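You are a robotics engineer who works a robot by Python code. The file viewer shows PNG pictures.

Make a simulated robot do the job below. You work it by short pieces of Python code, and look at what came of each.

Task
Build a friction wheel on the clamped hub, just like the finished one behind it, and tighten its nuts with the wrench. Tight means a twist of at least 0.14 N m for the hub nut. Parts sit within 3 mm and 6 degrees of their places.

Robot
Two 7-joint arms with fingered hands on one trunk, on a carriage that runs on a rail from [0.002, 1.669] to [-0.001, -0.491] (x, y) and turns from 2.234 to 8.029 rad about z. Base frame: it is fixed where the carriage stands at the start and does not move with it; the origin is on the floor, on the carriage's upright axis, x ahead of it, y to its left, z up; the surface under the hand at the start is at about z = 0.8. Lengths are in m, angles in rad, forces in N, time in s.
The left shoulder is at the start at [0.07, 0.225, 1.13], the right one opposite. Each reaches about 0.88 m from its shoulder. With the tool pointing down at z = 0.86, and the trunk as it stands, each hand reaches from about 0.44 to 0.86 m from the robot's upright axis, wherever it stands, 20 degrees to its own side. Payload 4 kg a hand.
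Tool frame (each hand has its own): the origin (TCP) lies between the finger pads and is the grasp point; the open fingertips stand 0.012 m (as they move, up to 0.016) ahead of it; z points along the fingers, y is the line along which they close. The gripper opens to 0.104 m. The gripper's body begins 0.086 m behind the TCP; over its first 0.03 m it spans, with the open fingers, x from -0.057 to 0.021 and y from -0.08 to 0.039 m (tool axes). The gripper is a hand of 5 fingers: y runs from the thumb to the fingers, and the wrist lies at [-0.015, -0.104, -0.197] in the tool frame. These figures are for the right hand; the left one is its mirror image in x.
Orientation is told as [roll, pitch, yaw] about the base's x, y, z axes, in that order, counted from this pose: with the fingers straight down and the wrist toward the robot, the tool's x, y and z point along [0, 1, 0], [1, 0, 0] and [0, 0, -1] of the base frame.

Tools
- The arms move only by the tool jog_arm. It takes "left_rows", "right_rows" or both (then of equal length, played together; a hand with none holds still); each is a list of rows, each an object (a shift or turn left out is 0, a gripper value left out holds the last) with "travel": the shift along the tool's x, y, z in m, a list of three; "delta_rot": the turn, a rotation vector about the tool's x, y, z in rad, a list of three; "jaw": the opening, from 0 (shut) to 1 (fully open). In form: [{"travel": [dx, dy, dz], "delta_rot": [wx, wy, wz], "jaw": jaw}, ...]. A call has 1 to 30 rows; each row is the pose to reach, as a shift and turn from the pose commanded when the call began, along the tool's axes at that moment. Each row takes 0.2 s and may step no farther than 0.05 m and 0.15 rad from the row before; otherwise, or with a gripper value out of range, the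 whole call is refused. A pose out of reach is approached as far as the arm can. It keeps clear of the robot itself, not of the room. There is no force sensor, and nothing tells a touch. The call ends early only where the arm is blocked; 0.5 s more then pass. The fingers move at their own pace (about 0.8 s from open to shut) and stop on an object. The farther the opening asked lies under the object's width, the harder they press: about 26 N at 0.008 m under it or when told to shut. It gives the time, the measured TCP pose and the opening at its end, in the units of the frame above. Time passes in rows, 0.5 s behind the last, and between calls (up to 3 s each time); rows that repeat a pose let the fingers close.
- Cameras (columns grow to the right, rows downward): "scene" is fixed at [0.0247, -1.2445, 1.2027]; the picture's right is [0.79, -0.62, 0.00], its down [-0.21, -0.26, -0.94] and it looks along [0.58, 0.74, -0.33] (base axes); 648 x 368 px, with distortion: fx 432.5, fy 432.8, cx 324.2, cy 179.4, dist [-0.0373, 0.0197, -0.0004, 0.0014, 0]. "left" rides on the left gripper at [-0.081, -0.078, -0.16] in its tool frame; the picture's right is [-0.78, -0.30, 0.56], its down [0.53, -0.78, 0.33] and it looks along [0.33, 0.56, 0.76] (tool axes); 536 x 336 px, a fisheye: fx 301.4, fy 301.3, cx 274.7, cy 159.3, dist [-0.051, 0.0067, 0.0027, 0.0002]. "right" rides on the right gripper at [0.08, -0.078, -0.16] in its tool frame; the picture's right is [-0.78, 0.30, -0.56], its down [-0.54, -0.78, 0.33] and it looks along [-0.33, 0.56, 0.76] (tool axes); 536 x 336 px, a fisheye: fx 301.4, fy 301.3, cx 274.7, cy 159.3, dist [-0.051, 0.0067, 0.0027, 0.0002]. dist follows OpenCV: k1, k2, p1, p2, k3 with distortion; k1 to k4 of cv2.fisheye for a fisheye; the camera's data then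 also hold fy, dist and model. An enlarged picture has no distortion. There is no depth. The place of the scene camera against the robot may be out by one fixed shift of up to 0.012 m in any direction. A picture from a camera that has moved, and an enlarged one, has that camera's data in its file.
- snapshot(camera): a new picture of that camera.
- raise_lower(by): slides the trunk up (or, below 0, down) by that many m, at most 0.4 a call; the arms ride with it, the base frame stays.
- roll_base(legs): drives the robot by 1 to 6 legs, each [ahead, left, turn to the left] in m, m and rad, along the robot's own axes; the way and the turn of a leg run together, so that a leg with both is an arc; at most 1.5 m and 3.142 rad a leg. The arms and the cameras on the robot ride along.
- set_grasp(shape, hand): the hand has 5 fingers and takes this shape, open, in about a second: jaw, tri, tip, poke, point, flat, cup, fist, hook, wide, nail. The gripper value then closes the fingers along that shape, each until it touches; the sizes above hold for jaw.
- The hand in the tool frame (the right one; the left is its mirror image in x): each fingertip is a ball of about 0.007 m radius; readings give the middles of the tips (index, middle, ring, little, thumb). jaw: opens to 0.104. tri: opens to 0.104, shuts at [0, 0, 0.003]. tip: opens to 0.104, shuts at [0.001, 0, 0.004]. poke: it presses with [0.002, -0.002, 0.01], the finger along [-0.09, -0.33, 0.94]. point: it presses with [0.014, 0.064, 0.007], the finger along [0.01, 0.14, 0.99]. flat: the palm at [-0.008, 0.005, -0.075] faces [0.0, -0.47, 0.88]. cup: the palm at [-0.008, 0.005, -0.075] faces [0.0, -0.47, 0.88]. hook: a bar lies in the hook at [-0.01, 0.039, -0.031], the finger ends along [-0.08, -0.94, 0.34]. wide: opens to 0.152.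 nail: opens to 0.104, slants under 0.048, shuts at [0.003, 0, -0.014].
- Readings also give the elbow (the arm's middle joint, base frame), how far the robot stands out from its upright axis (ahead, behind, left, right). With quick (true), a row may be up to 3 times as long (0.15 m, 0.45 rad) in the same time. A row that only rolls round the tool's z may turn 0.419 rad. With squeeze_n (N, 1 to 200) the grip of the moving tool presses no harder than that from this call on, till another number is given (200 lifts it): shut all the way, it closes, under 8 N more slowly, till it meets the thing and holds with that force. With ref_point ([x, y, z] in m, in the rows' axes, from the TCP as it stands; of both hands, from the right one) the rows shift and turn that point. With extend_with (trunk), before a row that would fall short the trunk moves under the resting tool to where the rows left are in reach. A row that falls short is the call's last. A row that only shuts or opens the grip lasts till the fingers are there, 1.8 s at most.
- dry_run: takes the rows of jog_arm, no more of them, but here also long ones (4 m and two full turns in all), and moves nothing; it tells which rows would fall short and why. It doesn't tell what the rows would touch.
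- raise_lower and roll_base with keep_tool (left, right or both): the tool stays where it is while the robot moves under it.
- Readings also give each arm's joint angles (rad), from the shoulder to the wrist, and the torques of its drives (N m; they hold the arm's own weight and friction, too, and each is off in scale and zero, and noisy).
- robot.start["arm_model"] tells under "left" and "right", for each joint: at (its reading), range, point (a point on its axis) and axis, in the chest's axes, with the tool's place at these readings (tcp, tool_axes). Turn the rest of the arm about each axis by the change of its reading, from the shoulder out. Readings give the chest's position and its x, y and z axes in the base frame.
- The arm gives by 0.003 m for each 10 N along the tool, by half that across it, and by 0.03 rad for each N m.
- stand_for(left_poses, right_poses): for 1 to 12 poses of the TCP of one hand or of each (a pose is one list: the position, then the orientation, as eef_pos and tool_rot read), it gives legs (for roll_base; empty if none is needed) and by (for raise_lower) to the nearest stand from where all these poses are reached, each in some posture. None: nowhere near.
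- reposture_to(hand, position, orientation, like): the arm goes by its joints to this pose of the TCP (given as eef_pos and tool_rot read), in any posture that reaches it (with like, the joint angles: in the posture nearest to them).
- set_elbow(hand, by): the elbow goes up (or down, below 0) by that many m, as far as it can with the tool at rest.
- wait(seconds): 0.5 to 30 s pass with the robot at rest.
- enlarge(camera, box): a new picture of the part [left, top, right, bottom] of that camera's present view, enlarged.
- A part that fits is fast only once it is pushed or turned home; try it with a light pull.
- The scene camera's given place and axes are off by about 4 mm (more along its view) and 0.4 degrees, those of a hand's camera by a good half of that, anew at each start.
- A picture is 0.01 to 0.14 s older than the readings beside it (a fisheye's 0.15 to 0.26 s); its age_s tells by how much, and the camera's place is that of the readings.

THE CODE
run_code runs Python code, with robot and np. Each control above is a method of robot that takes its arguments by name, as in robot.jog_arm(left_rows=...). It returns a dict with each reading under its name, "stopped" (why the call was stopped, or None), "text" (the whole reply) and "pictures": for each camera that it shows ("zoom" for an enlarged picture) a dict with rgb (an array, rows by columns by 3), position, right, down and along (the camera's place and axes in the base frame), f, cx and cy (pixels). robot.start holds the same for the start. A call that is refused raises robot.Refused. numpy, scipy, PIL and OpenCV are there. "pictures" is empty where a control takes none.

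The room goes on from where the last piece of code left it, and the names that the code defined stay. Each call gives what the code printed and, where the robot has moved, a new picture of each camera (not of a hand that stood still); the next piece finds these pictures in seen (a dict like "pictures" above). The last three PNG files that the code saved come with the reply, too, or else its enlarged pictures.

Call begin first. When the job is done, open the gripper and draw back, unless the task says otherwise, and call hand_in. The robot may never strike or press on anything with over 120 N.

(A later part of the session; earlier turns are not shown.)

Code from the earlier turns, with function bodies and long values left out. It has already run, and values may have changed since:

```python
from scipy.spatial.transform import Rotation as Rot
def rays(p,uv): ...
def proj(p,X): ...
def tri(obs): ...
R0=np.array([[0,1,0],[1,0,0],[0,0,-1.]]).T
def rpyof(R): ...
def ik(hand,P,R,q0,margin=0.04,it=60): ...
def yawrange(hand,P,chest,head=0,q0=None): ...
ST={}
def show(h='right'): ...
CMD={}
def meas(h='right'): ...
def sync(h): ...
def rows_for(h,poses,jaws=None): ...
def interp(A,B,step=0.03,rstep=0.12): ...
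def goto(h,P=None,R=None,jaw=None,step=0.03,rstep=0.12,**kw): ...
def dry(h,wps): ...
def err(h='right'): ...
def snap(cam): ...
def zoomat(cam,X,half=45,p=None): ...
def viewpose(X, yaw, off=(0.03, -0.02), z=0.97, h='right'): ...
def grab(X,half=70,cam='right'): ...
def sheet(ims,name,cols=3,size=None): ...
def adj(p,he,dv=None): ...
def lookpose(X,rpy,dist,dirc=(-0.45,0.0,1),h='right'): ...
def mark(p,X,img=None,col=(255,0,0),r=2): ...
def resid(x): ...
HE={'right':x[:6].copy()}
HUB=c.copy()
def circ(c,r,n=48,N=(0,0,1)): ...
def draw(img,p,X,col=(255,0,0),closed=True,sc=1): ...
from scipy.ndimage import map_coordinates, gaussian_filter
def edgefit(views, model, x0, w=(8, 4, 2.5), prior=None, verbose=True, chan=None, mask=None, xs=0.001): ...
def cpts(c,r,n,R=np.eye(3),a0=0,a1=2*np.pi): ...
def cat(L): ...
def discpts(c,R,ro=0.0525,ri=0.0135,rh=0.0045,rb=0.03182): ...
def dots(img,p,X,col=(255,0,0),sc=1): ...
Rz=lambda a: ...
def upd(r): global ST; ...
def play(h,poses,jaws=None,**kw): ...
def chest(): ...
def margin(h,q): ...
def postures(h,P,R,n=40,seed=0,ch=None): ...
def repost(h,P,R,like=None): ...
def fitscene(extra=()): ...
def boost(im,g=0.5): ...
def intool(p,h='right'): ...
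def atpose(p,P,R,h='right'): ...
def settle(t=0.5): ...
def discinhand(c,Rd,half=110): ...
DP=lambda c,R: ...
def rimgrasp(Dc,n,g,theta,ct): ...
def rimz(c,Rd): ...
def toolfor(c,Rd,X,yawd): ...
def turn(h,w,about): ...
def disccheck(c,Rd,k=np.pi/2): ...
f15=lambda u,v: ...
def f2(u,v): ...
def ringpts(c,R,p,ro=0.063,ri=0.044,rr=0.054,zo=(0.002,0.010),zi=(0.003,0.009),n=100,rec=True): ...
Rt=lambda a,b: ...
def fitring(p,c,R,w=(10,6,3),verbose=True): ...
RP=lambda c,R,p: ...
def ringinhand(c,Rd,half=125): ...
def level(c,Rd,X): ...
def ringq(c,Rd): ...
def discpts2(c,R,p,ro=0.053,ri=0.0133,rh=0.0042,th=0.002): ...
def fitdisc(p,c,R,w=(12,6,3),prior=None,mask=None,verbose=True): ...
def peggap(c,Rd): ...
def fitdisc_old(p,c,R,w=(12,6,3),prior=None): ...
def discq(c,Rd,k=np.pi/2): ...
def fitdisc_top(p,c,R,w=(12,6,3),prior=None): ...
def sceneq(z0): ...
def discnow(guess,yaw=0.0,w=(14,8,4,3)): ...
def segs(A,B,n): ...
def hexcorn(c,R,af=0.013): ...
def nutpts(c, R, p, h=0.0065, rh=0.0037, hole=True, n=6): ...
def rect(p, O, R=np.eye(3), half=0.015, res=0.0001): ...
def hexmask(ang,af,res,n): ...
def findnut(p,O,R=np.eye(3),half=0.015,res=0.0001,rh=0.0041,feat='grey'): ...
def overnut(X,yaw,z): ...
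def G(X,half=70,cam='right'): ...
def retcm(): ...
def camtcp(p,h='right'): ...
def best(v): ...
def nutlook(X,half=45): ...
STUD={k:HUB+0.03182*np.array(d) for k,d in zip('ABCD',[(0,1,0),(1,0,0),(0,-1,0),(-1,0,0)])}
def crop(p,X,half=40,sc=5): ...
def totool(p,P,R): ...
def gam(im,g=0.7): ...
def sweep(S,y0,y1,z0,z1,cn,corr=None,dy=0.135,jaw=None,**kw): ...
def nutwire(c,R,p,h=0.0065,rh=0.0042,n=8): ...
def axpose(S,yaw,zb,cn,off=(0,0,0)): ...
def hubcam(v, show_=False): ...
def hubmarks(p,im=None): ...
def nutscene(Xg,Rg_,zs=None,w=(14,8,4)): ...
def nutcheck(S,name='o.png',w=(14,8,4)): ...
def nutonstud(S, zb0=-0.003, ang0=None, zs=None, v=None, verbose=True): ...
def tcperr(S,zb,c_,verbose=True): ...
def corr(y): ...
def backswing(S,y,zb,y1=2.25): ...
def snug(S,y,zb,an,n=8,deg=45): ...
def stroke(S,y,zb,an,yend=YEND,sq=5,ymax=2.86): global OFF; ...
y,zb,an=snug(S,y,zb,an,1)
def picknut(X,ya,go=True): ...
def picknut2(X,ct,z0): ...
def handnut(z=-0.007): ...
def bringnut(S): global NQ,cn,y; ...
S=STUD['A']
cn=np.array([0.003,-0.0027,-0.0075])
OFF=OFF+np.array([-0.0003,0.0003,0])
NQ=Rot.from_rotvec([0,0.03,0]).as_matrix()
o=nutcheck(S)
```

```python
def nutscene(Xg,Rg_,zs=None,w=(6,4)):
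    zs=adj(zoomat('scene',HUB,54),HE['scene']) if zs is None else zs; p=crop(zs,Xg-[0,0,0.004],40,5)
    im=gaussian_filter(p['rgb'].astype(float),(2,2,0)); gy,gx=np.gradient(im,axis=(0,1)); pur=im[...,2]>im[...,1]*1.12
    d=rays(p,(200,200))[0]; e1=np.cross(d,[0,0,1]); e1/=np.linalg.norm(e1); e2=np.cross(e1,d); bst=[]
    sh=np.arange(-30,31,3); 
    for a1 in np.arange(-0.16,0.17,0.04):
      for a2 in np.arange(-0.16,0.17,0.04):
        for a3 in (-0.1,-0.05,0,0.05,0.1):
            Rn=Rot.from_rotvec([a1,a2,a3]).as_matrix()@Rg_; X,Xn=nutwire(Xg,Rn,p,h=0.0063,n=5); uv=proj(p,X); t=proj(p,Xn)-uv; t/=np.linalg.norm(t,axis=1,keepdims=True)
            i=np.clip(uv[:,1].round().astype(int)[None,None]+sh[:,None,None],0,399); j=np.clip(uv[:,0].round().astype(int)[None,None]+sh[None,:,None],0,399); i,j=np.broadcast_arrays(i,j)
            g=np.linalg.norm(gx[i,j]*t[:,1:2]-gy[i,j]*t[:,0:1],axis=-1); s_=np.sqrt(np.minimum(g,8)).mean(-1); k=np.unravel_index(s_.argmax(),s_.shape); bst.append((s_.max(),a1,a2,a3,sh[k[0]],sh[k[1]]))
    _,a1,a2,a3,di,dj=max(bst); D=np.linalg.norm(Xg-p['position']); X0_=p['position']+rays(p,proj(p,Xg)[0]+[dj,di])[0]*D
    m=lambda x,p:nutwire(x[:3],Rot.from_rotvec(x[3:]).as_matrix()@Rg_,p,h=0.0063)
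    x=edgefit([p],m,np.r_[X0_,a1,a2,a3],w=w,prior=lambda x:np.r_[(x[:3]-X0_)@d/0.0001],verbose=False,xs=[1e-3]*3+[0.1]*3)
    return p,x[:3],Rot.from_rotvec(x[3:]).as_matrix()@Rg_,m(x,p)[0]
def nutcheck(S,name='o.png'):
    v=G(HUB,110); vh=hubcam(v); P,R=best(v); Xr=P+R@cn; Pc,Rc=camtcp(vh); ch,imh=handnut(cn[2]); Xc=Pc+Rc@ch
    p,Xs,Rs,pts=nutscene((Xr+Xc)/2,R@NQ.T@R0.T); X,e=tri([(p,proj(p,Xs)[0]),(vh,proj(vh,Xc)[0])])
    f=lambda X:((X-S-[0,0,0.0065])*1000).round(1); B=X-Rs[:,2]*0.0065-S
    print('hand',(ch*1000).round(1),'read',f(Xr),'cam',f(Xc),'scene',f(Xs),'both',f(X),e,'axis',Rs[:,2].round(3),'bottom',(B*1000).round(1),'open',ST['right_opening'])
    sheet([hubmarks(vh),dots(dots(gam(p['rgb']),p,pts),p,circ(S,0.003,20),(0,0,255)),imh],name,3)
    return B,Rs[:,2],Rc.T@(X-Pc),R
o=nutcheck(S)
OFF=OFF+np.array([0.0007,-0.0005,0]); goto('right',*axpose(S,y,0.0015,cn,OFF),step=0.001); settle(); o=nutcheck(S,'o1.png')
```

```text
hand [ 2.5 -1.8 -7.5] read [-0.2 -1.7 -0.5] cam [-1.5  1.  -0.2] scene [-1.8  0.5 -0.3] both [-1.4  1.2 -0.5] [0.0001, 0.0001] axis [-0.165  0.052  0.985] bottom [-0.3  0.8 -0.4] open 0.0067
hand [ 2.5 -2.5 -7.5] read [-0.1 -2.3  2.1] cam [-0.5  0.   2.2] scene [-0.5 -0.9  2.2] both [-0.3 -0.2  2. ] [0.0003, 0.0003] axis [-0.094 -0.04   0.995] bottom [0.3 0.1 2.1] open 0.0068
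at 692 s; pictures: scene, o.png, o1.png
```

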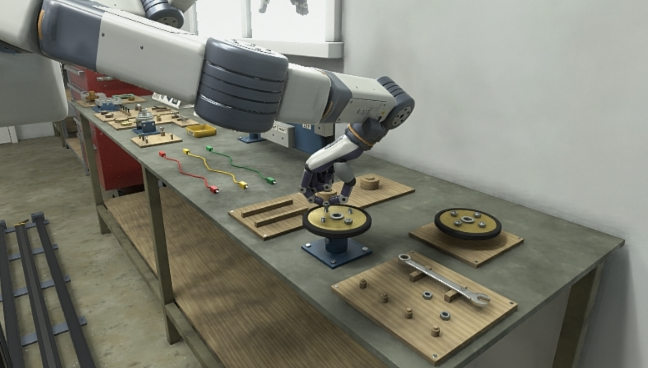

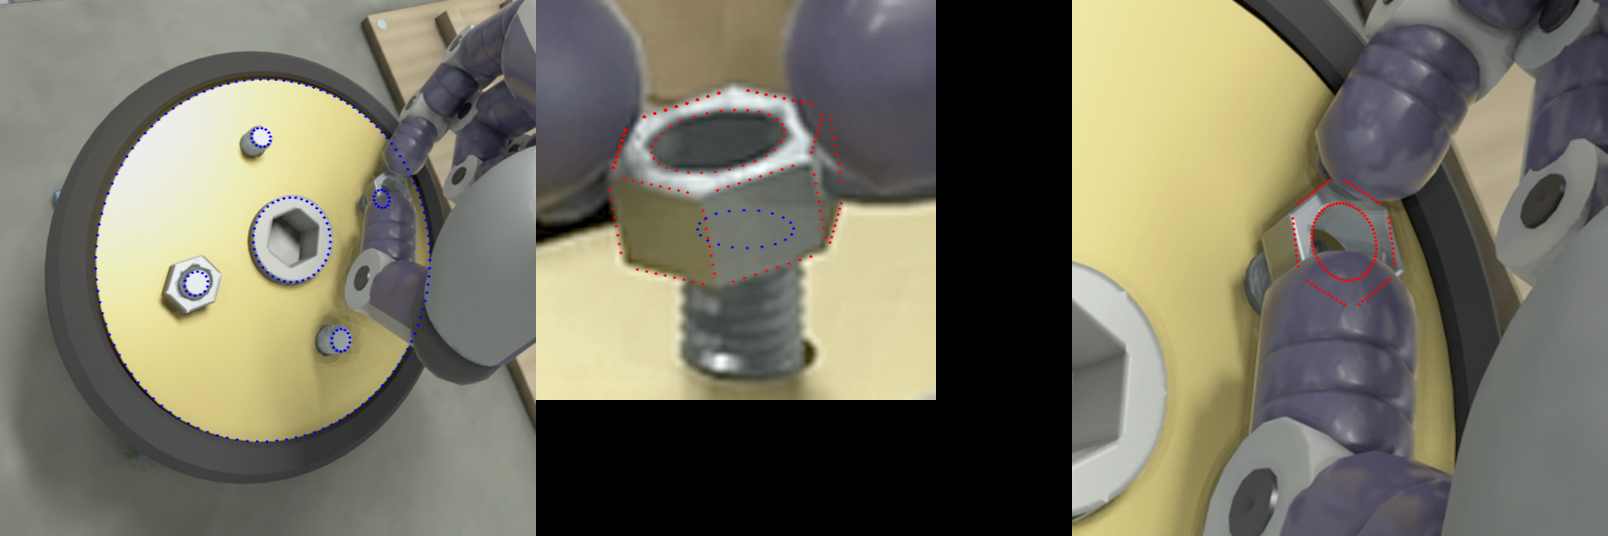

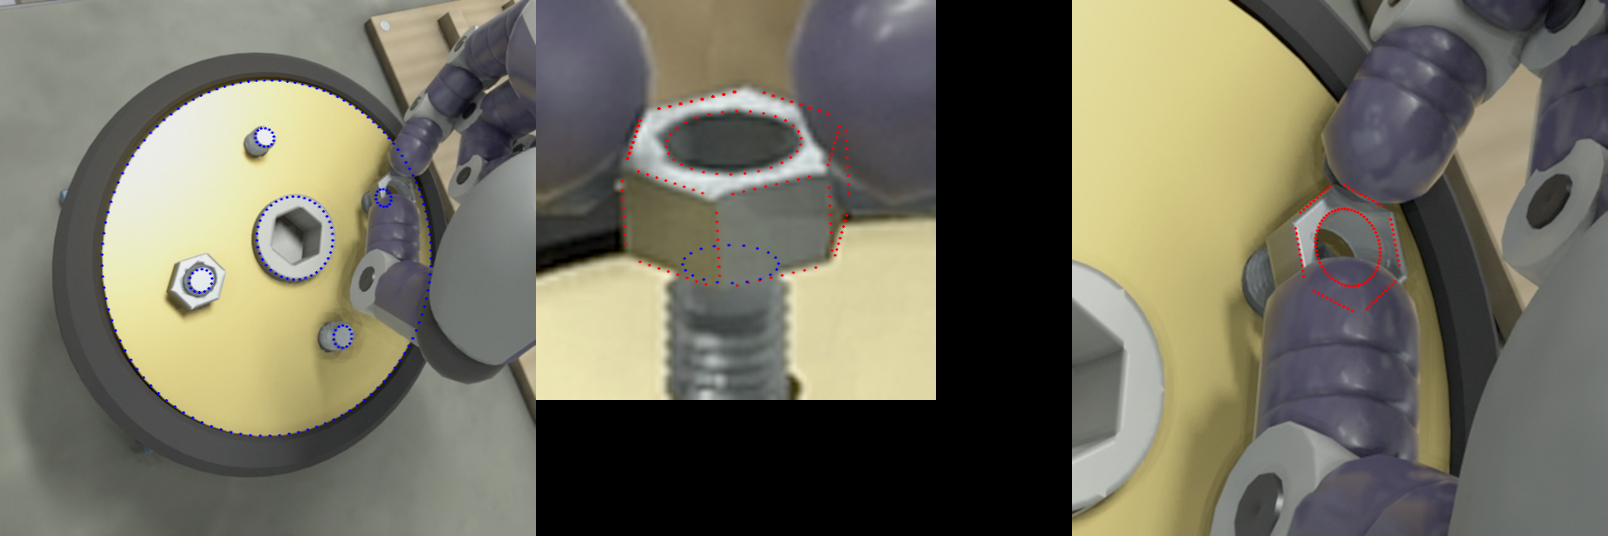

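```python
def levelnut(o,gain=1.0):
    global NQ,cn
    B,ax,ct_,R=o; at=R.T@ax; w=np.cross(at,[0,0,-1.0])*gain; NQ=Rot.from_rotvec(w).as_matrix(); cn=ct_.copy(); print('NQ',w.round(3),'cn',(cn*1000).round(1))
levelnut(o,0.9); goto('right',*axpose(S,y,0.0015,cn,OFF),step=0.001,rstep=0.04); settle(); o=nutcheck(S)
```

```text
NQ [-0.031  0.112  0.   ] cn [ 2.6 -2.8 -7.4]
hand [ 2.5 -2.6 -7.4] read [ 0.4 -2.4  2.2] cam [ 0.1 -0.4  2.4] scene [-0.1 -1.1  2.3] both [ 0.2 -0.5  2.2] [0.0002, 0.0002] axis [ 0.005 -0.006  1.   ] bottom [ 0.1 -0.4  2.2] open 0.0068
at 694 s; pictures: scene, right, o.png
```

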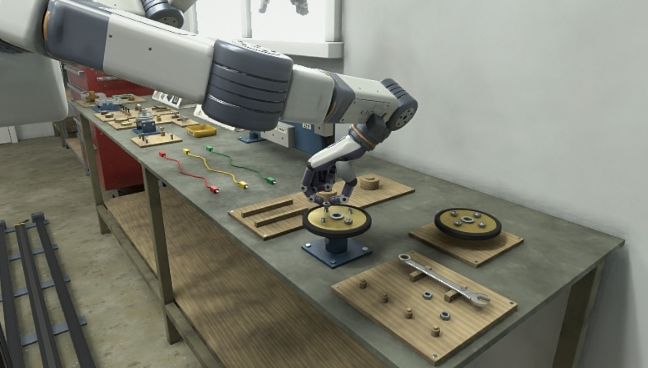

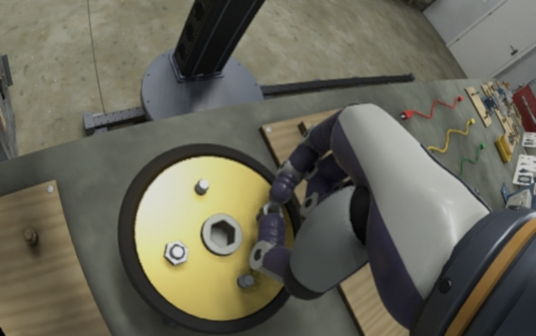

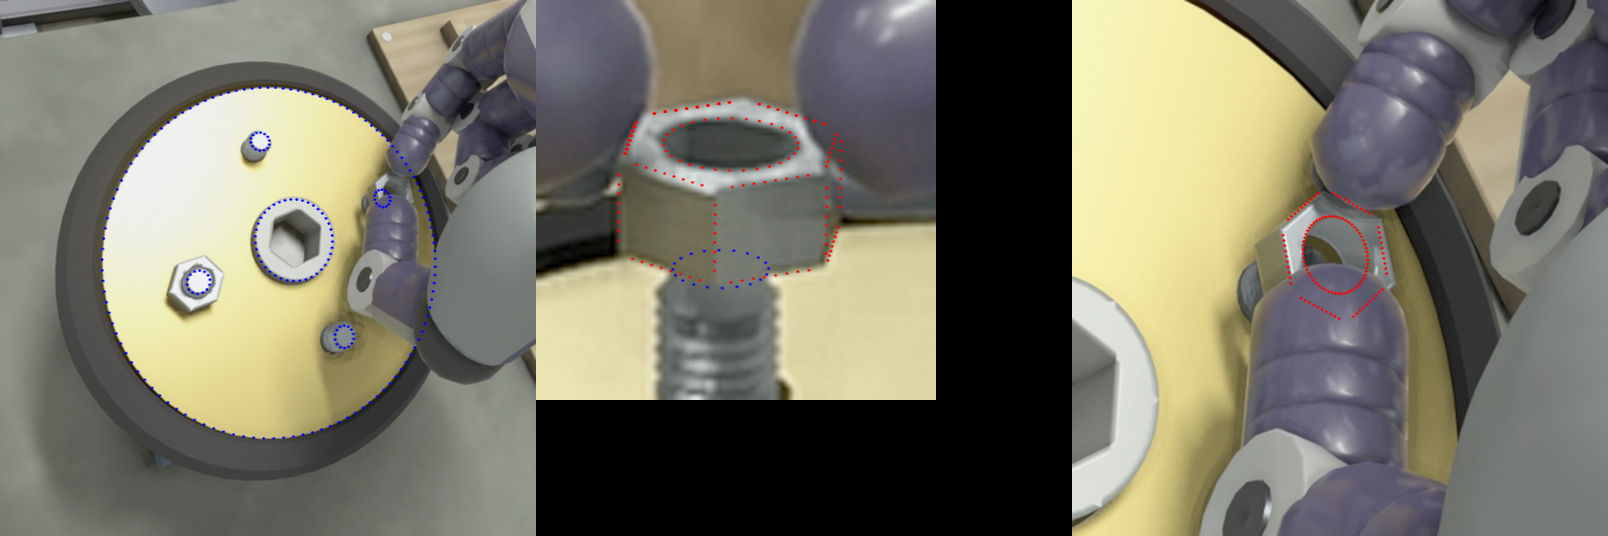

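```python
def lowernut(S,o,zs_=(0.0,-0.0012,-0.0024)):
    global OFF
    for i,z_ in enumerate(zs_):
        goto('right',*axpose(S,y,z_,cn,OFF),step=0.0006); settle(); o=nutcheck(S,'o%d.png'%i)
        if np.hypot(*o[0][:2])>0.0005: OFF=OFF-np.r_[np.clip(o[0][:2],-0.001,0.001),0]*0.7
        if np.hypot(*o[1][:2])>0.12 or ST['right_opening']<0.0055: print('tipped/slipped'); break
    return o
o=lowernut(S,o)
```

```text
hand [ 2.9 -3.3 -7.4] read [ 0.9 -2.6  0.5] cam [ 0.3 -1.2 -0.1] scene [ 0.5 -2.  -0. ] both [ 0.5 -1.5  0. ] [0.0003, 0.0003] axis [ 0.086 -0.116  0.99 ] bottom [-0.1 -0.8  0.1] open 0.0067
tipped/slipped
at 695 s; pictures: scene, o0.png
```

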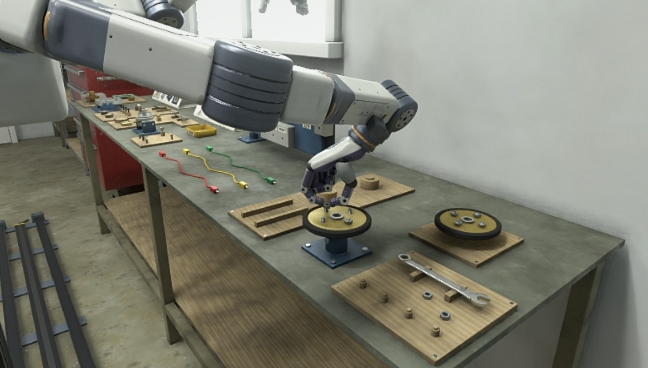

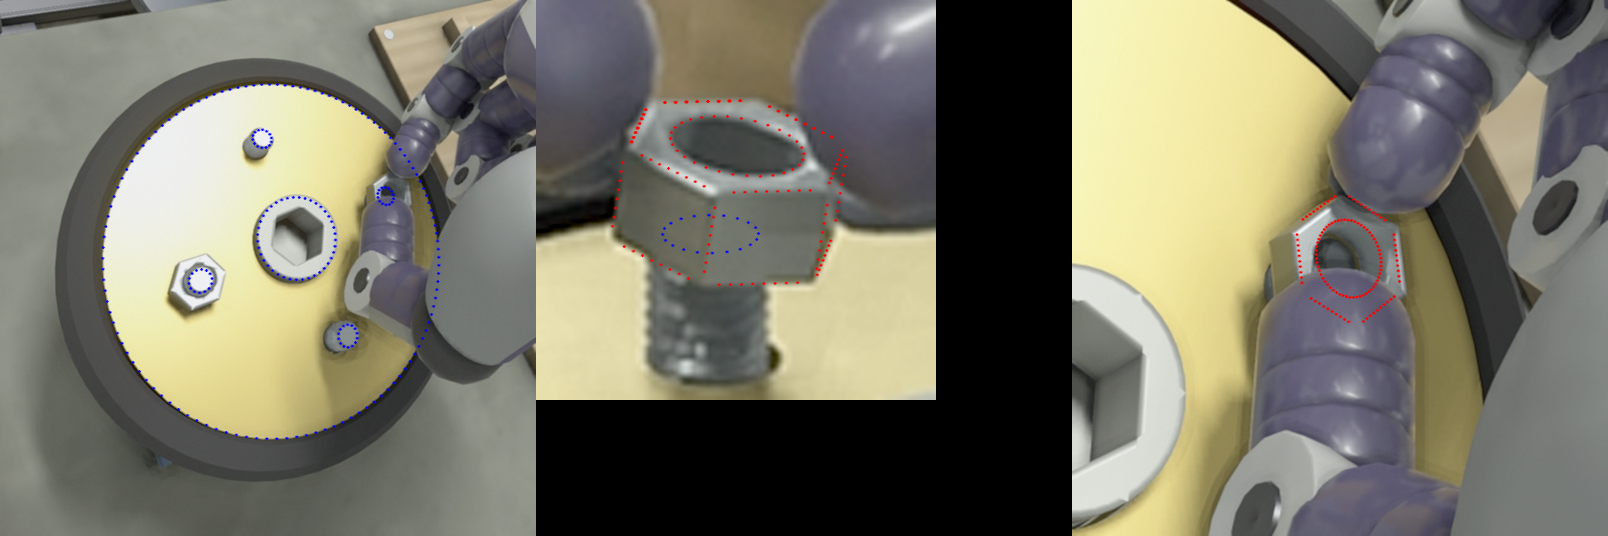

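```python
OFF=OFF+np.array([-0.0004,0.0003,0]); goto('right',*axpose(S,y,0.0,cn,OFF),step=0.0004); settle(); o=nutcheck(S)
```

```text
hand [ 2.8 -3.3 -7.4] read [ 0.8 -2.2 -0. ] cam [ 1.  -0.4  0.2] scene [ 1.1 -1.4  0.2] both [ 1.2 -0.8  0.1] [0.0003, 0.0003] axis [ 0.086 -0.118  0.989] bottom [0.7 0.  0.2] open 0.0067
at 696 s; pictures: scene, o.png
```

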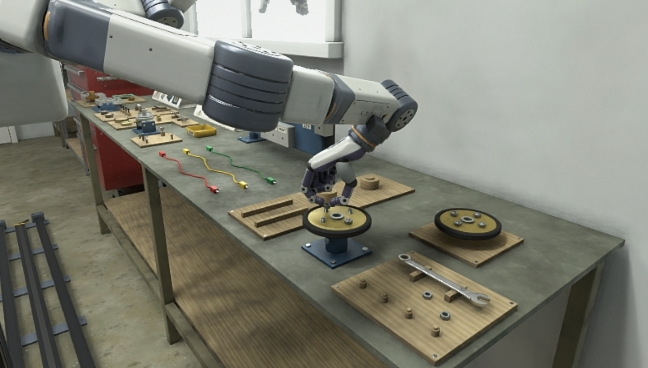

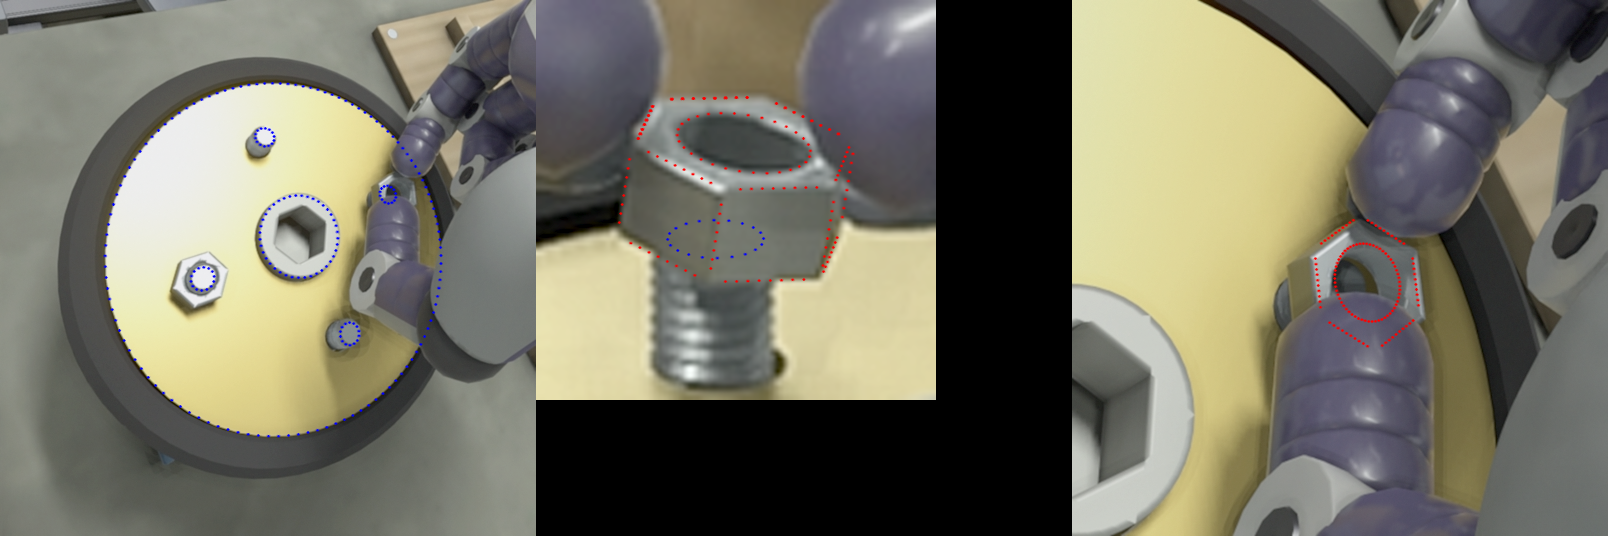

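```python
def creep(S,z_,dyaw=-0.06,n_=3):
    global y
    y+=dyaw; ps=interp(CMD['right'],axpose(S,y,z_,cn,OFF),step=0.0007,rstep=abs(dyaw)/n_+1e-6); play('right',ps); settle()
OFF=OFF+np.array([-0.0006,0.0005,0]); creep(S,0.0002); o=nutcheck(S); print(OFF)
```

```text
hand [ 3.2 -3.2 -7.4] read [-1.2 -0.7  1.5] cam [-1.4 -0.3  1.3] scene [-1.3 -0.6  1.3] both [-1.3 -0.4  1.3] [0.0001, 0.0001] axis [ 0.062 -0.092  0.994] bottom [-1.7  0.2  1.3] open 0.0067
[-0.0004 -0.0004  0.    ]
at 698 s; pictures: scene, right, o.png
```

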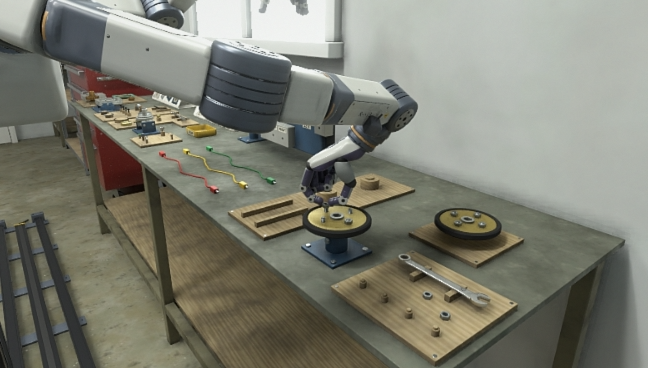

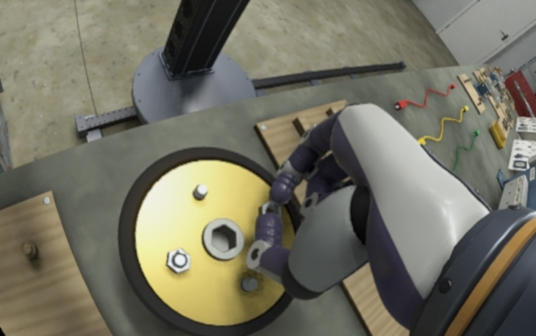

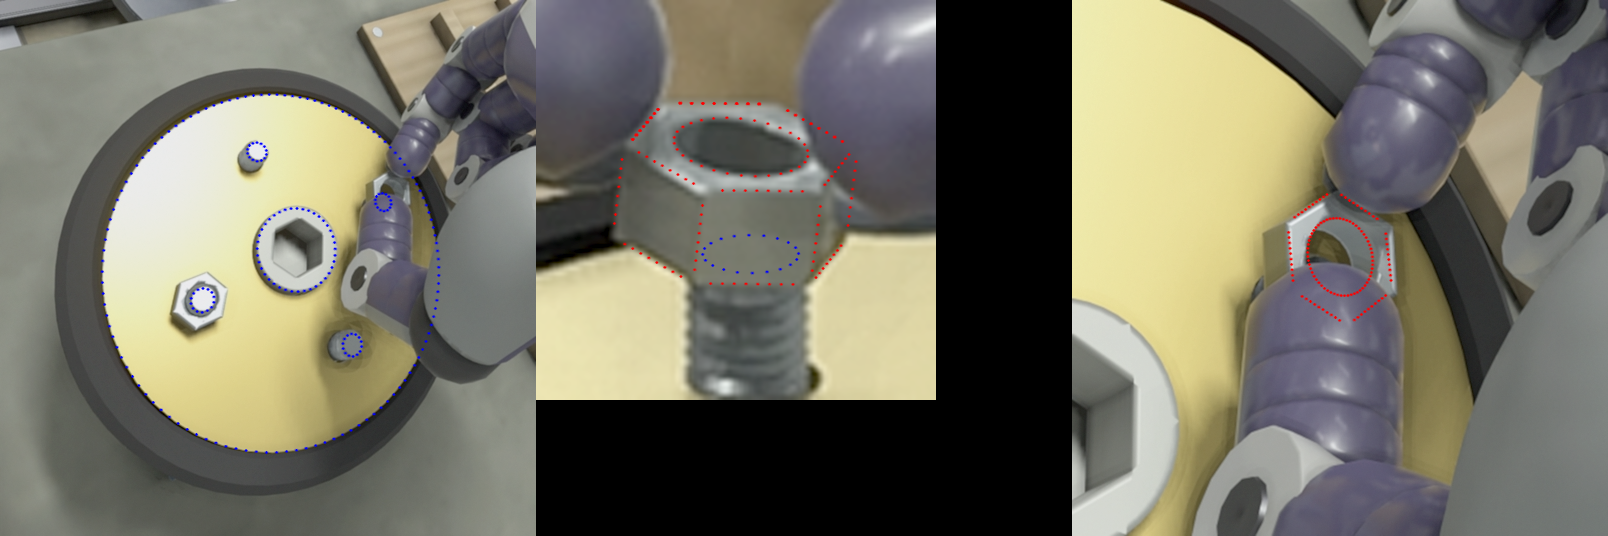

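```python
goto('right',*axpose(S,y,0.003,cn,OFF),step=0.001); levelnut(o,1.0)
goto('right',*axpose(S,2.65,0.003,cn,OFF),step=0.002,rstep=0.08); y=2.65
OFF=OFF+np.array([0.0012,-0.0002,-0.0011])
creep(S,0.0025,-0.1)
for i,z_ in enumerate((0.002,0.0016,0.0012)):
    creep(S,z_); o=nutcheck(S,'o%d.png'%i); OFF=OFF-0.8*(o[0]-[0,0,z_]); print(OFF*1000)
```

```text
NQ [0.081 0.116 0.   ] cn [ 3.3 -3.4 -7.4]
hand [ 3.  -2.7 -7.4] read [ 0.6 -1.   2.4] cam [-0.7  1.5  1.8] scene [-1.   1.   1.9] both [-0.7  1.5  1.7] [0.0001, 0.0001] axis [-0.059  0.058  0.997] bottom [-0.3  1.1  1.7] open 0.0068
[ 1.071  -1.478  -0.8792]
hand [ 3.1 -2.7 -7.4] read [ 1.9 -1.2  1.8] cam [0.6 0.4 1.8] scene [0.7 0.  1.8] both [0.7 0.2 1.8] [0.0001, 0.0001] axis [-0.046  0.056  0.997] bottom [ 1.  -0.1  1.8] open 0.0068
[ 0.2729 -1.3842 -1.0474]
hand [ 2.9 -2.2 -7.4] read [ 0.3 -2.7  0.2] cam [-0.4  0.3  0.5] scene [-0.3 -0.9  0.6] both [-0.2 -0.1  0.5] [0.0004, 0.0004] axis [-0.042  0.055  0.998] bottom [ 0.1 -0.5  0.5] open 0.0068
[ 0.2021 -1.0206 -0.5121]
at 706 s; pictures: scene, right, o0.png, o1.png, o2.png
```

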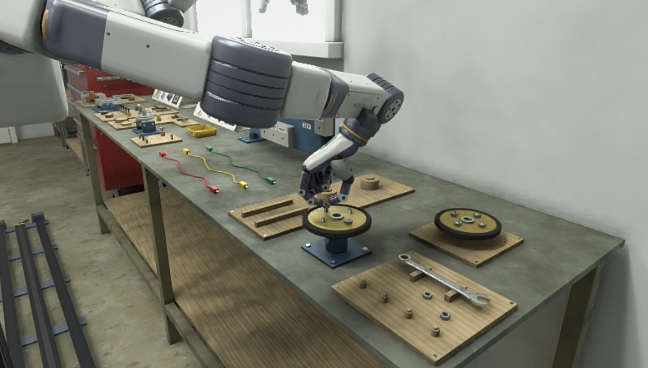

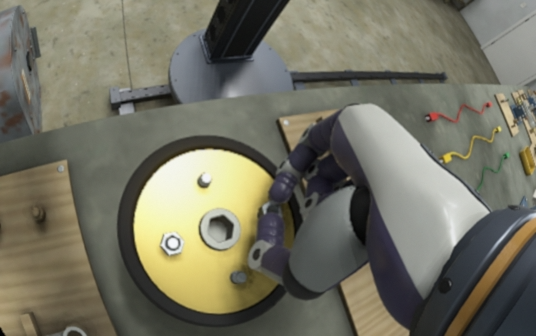

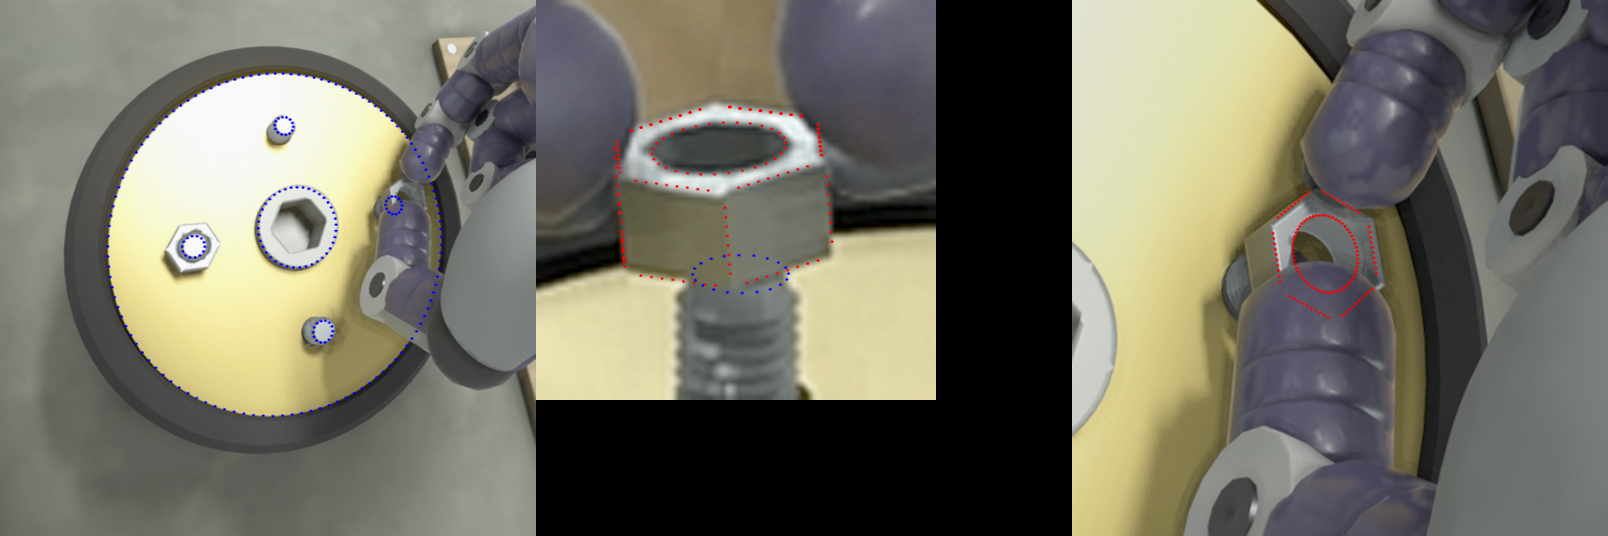

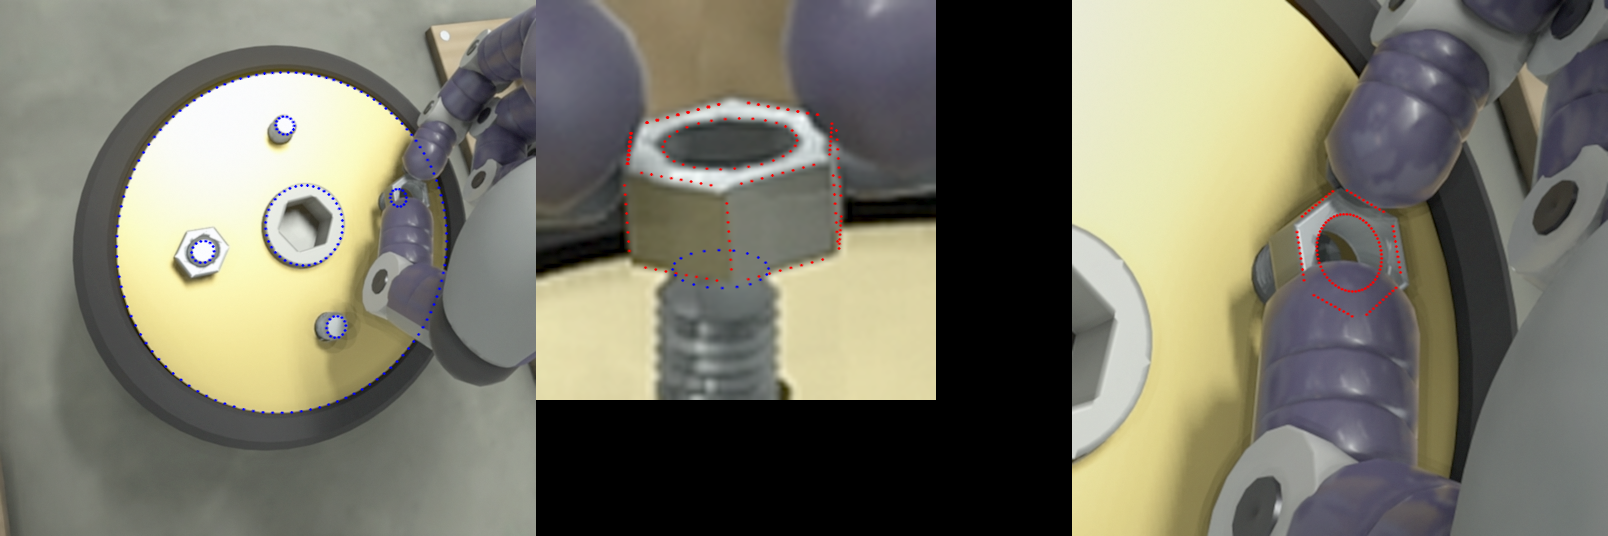

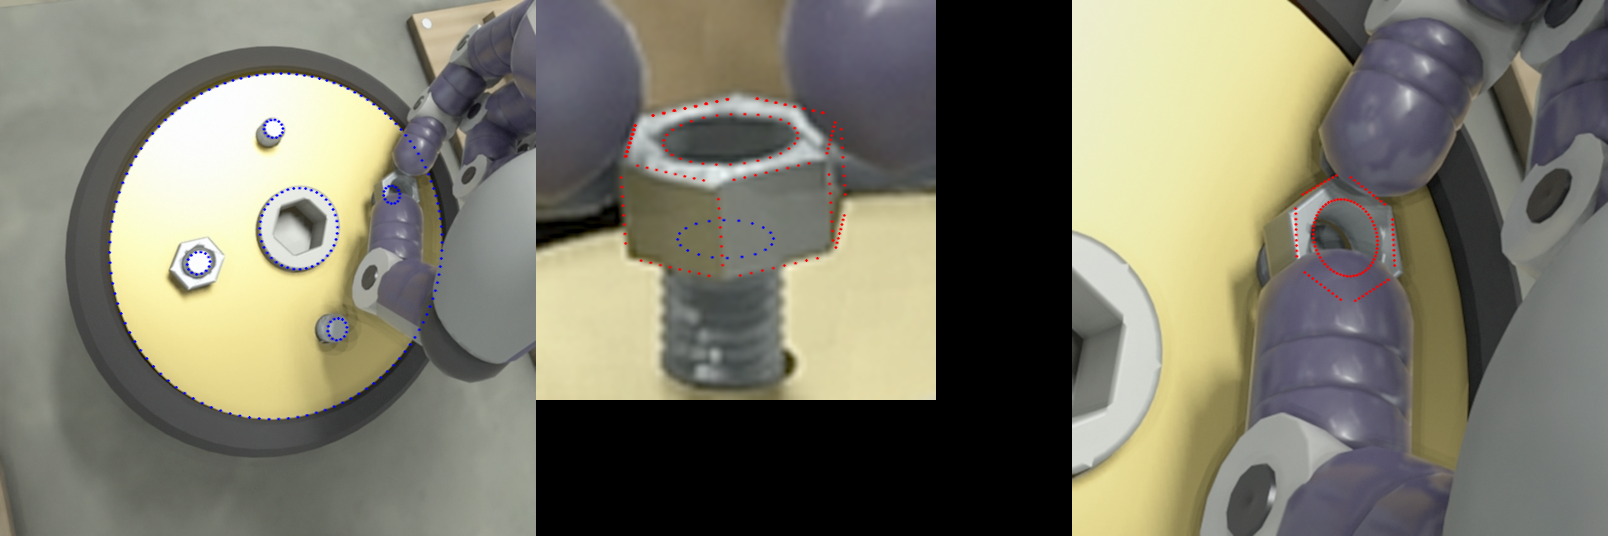

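```python
levelnut(o,1.0); OFF=np.array([0.0001,-0.0011,-0.0009])
creep(S,0.0012); o=nutcheck(S,'o0.png')
for k in range(4):
    if np.hypot(*o[0][:2])<0.00045: break
    OFF=OFF-0.6*np.r_[o[0][:2],o[0][2]-0.001]; creep(S,0.0012,-0.04); o=nutcheck(S,'o0.png'); print(OFF*1000)
print(y)
```

```text
NQ [0.012 0.105 0.   ] cn [ 3.  -2.7 -7.3]
hand [ 3.  -2.8 -7.3] read [ 1.2 -1.3  0.2] cam [0.6 0.3 0.7] scene [ 0.6 -0.1  0.7] both [0.7 0.2 0.7] [0.0001, 0.0001] axis [-0.004  0.008  1.   ] bottom [0.7 0.1 0.7] open 0.0068
hand [ 3.  -2.7 -7.3] read [-0.1 -2.5  1.6] cam [-1.   0.   1.6] scene [-1.1 -0.7  1.7] both [-0.9 -0.1  1.5] [0.0002, 0.0002] axis [-0.003  0.009  1.   ] bottom [-0.8 -0.2  1.5] open 0.0068
[-0.3121 -1.179  -0.7082]
hand [ 2.3 -3.4 -7.3] read [-1.6 -0.8  0. ] cam [-0.4  0.8  0.3] scene [-0.6 -0.3  0.3] both [-0.2  0.6  0.1] [0.0003, 0.0003] axis [ 0.069 -0.127  0.99 ] bottom [-0.7  1.4  0.1] open 0.0061
[ 0.1912 -1.0566 -1.0311]
hand [ 3.  -3.1 -7.3] read [ 1.  -2.2  1.1] cam [ 0.6 -0.9  1.2] scene [ 0.5 -1.4  1.1] both [ 0.7 -0.9  1. ] [0.0002, 0.0002] axis [ 0.02  -0.039  0.999] bottom [ 0.5 -0.7  1. ] open 0.006
[ 0.6047 -1.918  -0.5127]
hand [ 3.  -3.1 -7.3] read [ 0.6 -3.2  0.9] cam [ 0.3 -1.1  1.2] scene [ 0.2 -1.9  1.2] both [ 0.4 -1.2  1. ] [0.0003, 0.0003] axis [ 0.02  -0.041  0.999] bottom [ 0.3 -1.   1. ] open 0.006
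[ 0.2836 -1.5088 -0.4941]
2.1499999999999995
at 713 s; pictures: scene, right, o0.png
```

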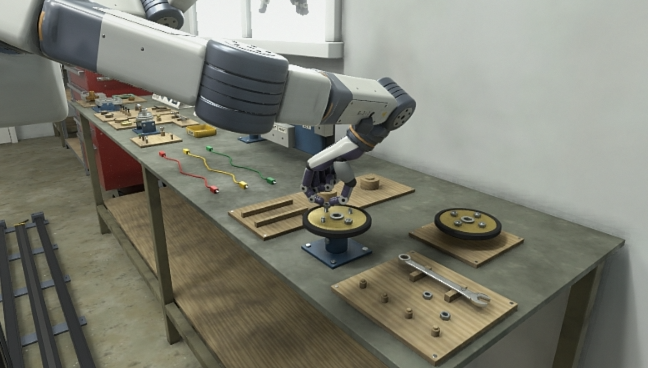

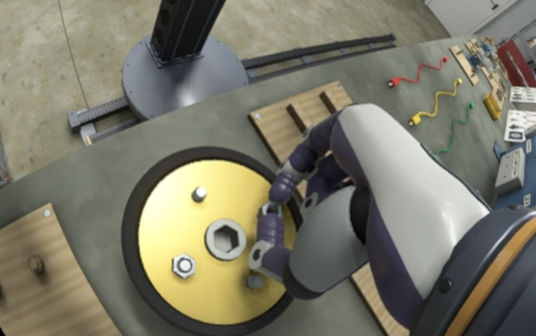

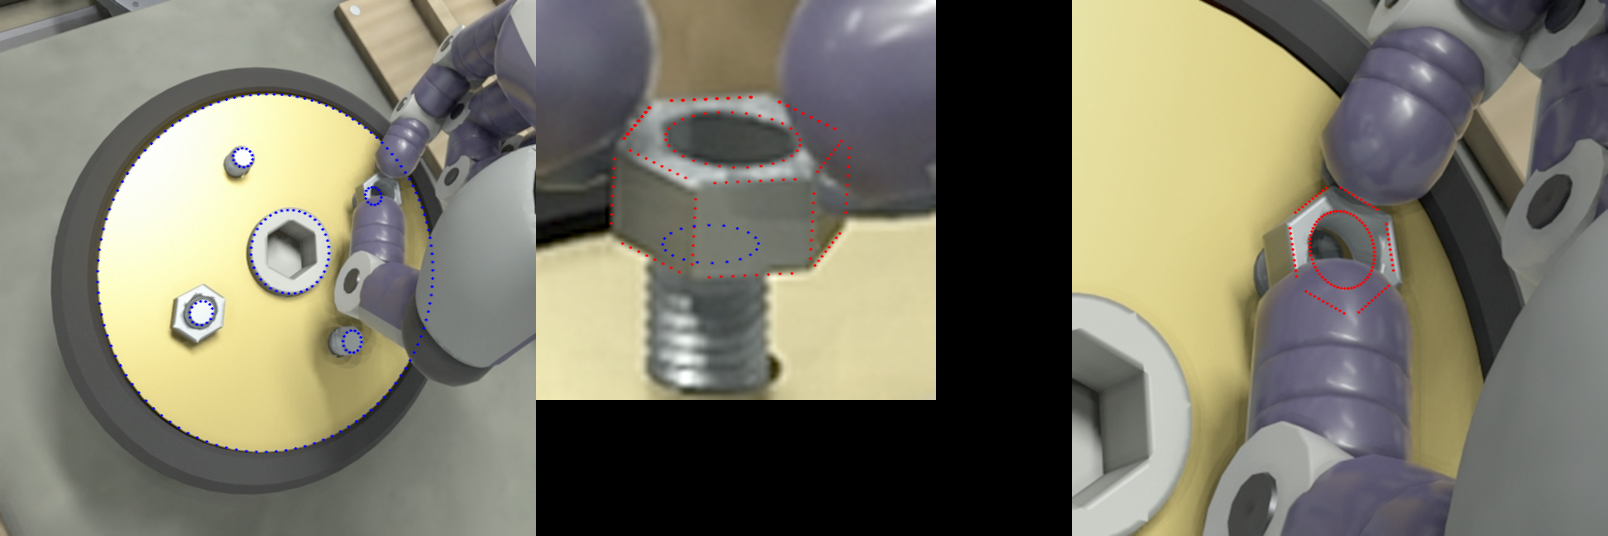

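```python
print(S,y,cn,OFF,NQ)
show()
```

```text
[ 0.4876 -0.6591  0.877 ] 2.1499999999999995 [ 0.003  -0.0027 -0.0073] [ 0.0003 -0.0015 -0.0005] [[ 0.9945  0.0006  0.1048]
 [ 0.0006  0.9999 -0.0122]
 [-0.1048  0.0122  0.9944]]
right pos [0.4891, -0.659, 0.8766] rot [0.106, 0.015, 2.151] open 0.006 q [1.108, 0.942, -1.278, 1.204, 1.915, -1.703, -1.885] t 713.5
at 713 s; pictures: none, as the robot has not moved
```

```python
o=nutcheck(S)
```

```text
hand [ 3.  -3.1 -7.3] read [ 0.6 -3.2  0.9] cam [ 0.3 -1.2  1.3] scene [ 0.2 -1.9  1.2] both [ 0.4 -1.2  1. ] [0.0003, 0.0003] axis [ 0.02  -0.041  0.999] bottom [ 0.3 -1.   1. ] open 0.006
at 713 s; pictures: o.png
```

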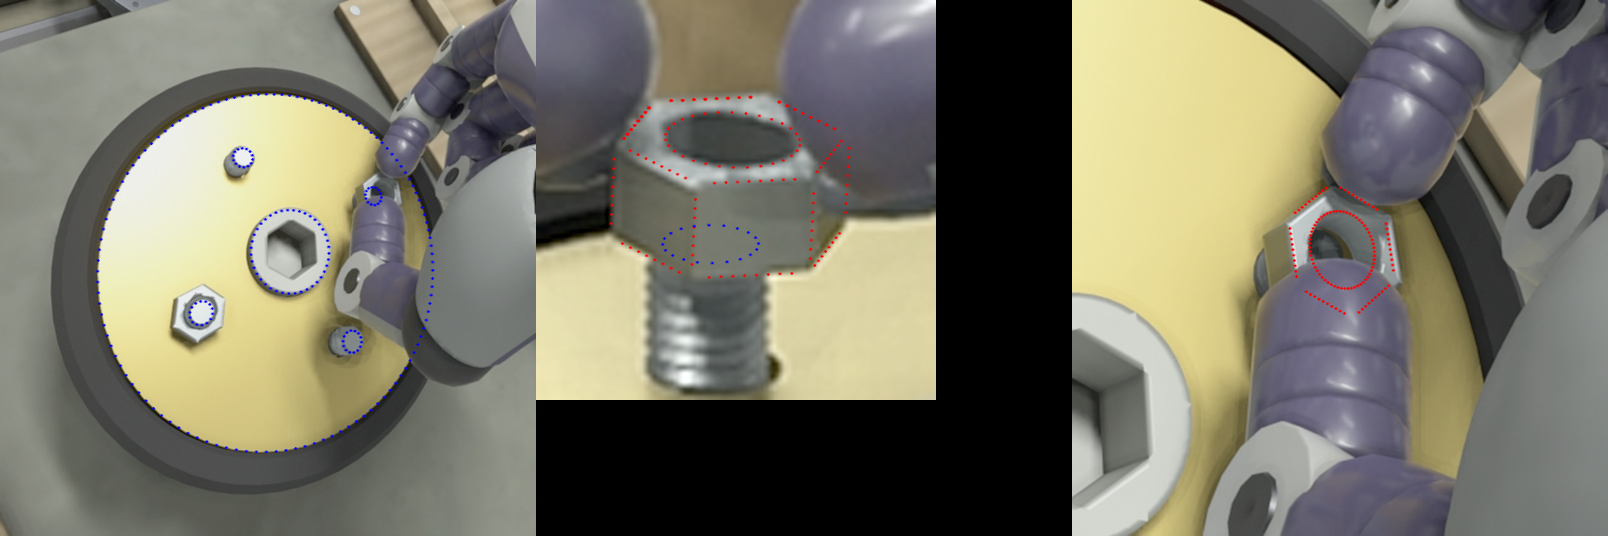

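```python
def approach(S,ztop=0.006,z=0.0012):
    goto('right',*axpose(S,y,ztop,cn,OFF),step=0.003); settle()
    goto('right',*axpose(S,y,z,cn,OFF),step=0.0012); settle()
    return nutcheck(S)
OFF=OFF-np.array([0.0003,-0.001,0])*0.7
for k in range(4):
    o=approach(S); print('OFF',(OFF*1000).round(2))
    if np.hypot(*o[0][:2])<0.00035: break
    OFF=OFF-np.r_[o[0][:2],0]*0.8
```

```text
hand [ 3.  -3.1 -7.3] read [-0.3 -1.5  1.1] cam [0.1 0.  1.1] scene [-0.4 -0.5  1.1] both [0.2 0.2 0.8] [0.0, 0.0] axis [ 0.022 -0.043  0.999] bottom [0.  0.5 0.8] open 0.006
OFF [ 0.07 -0.81 -0.49]
hand [ 3.  -3.1 -7.3] read [-0.9 -2.2  1.1] cam [-1.  -0.4  1.4] scene [-1.1 -1.1  1.4] both [-0.9 -0.5  1.2] [0.0002, 0.0002] axis [ 0.014 -0.037  0.999] bottom [-1.  -0.2  1.2] open 0.006
OFF [ 0.07 -1.18 -0.49]
hand [ 3.  -3.1 -7.3] read [ 0.6 -1.8  2.1] cam [ 0.7 -0.3  1.5] scene [ 0.5 -1.1  1.6] both [ 0.8 -0.4  1.4] [0.0002, 0.0002] axis [ 0.012 -0.028  1.   ] bottom [ 0.7 -0.2  1.4] open 0.006
OFF [ 0.83 -1.01 -0.49]
hand [ 3.1 -3.1 -7.3] read [-0.1 -1.3  2.2] cam [ 0.  -0.1  1.5] scene [-0.5 -0.6  1.5] both [0.  0.1 1.1] [0.0, 0.0] axis [-0.003 -0.029  1.   ] bottom [0.1 0.3 1.1] open 0.006
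OFF [ 0.25 -0.82 -0.49]
at 726 s; pictures: scene, o.png
```

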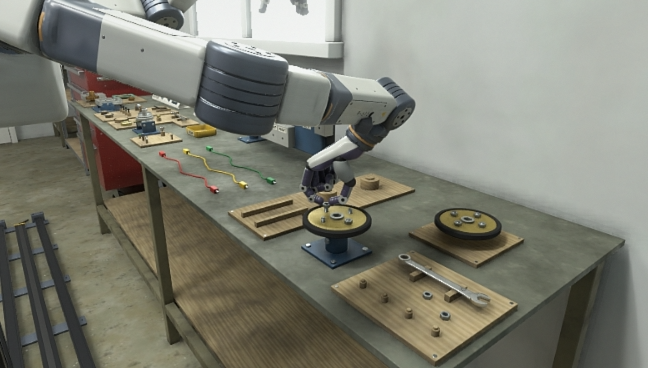

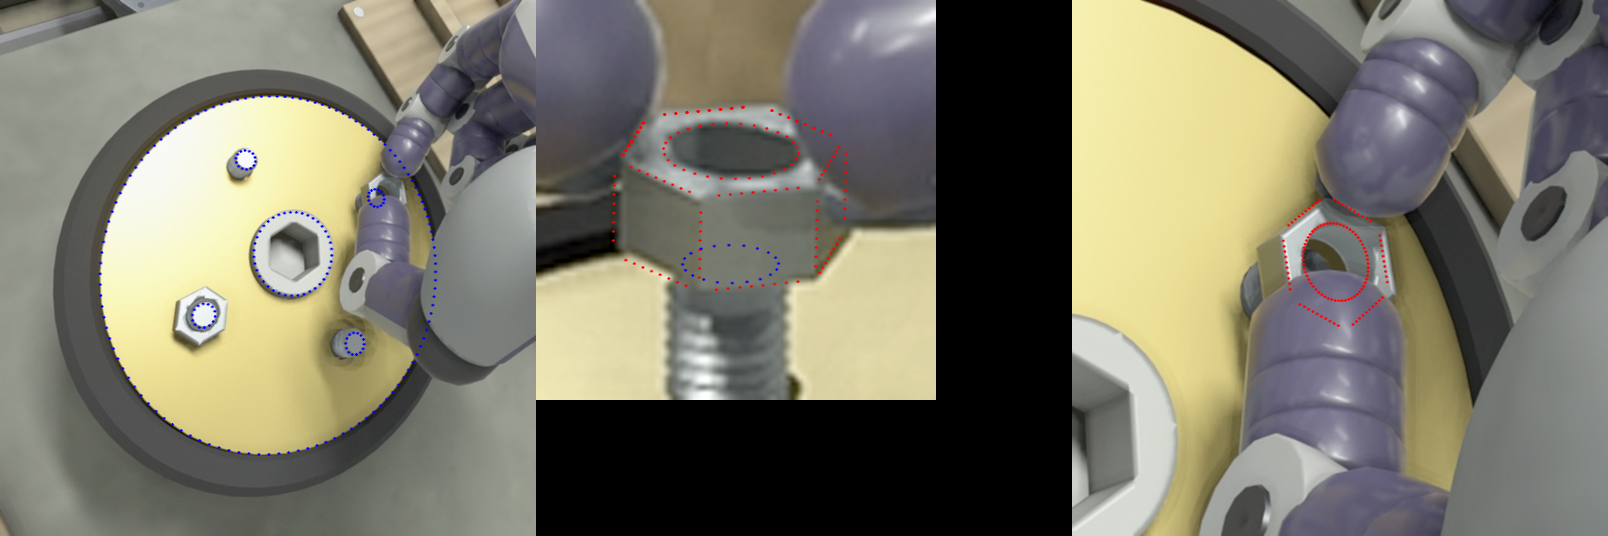

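```python
def trunk(dz):
    r=upd(robot.raise_lower(by=dz))
    for h in CMD: CMD[h]=(CMD[h][0]+np.array([0,0,dz]),CMD[h][1])
    return r
print(ST.get('chest_position',None), [k for k in ST])
r=trunk(-0.002); print(r['text'][:300]); settle(); o=nutcheck(S); show()
```

```text
None ['stopped', 'text', 'time', 'left_eef_pos', 'left_tool_rot', 'left_opening', 'left_shape', 'left_fingertips', 'left_joint angles', 'left_joint torques', 'left_elbow', 'right_eef_pos', 'right_tool_rot', 'right_opening', 'right_shape', 'right_fingertips', 'right_joint angles', 'right_joint torques', 'right_elbow', 'trunk travel left (down, up)', 'robot x, y, heading', 'stands out', 'chest position', 'chest axes', 'pictures', 'short']
time: 726.2
left_eef_pos: [0.6242, -0.3184, 1.2346]
left_tool_rot: [0.0, 0.0, -0.002]
left_opening: 0.1037
left_shape: jaw
left_fingertips: [[-0.0062, 0.0579, 0.0021], [0.0108, 0.0589, 0.0047], [0.0279, 0.0604, 0.001], [0.0424, 0.0578, -0.0187], [0.0005, -0.0591, 0.0015]]
left_joint angles: [1.569, 
hand [ 3.1 -3.  -7.3] read [ 0.5 -2.1  0.4] cam [-0.1 -0.2 -0.9] scene [-0.5 -0.9 -0.7] both [-0.  -0.1 -1.1] [0.0001, 0.0001] axis [ 0.023 -0.04   0.999] bottom [-0.2  0.1 -1.1] open 0.006
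right pos [0.4886, -0.658, 0.876] rot [0.105, 0.014, 2.15] open 0.006 q [1.098, 0.939, -1.265, 1.206, 1.908, -1.703, -1.883] t 726.8
at 727 s; pictures: scene, o.png
```

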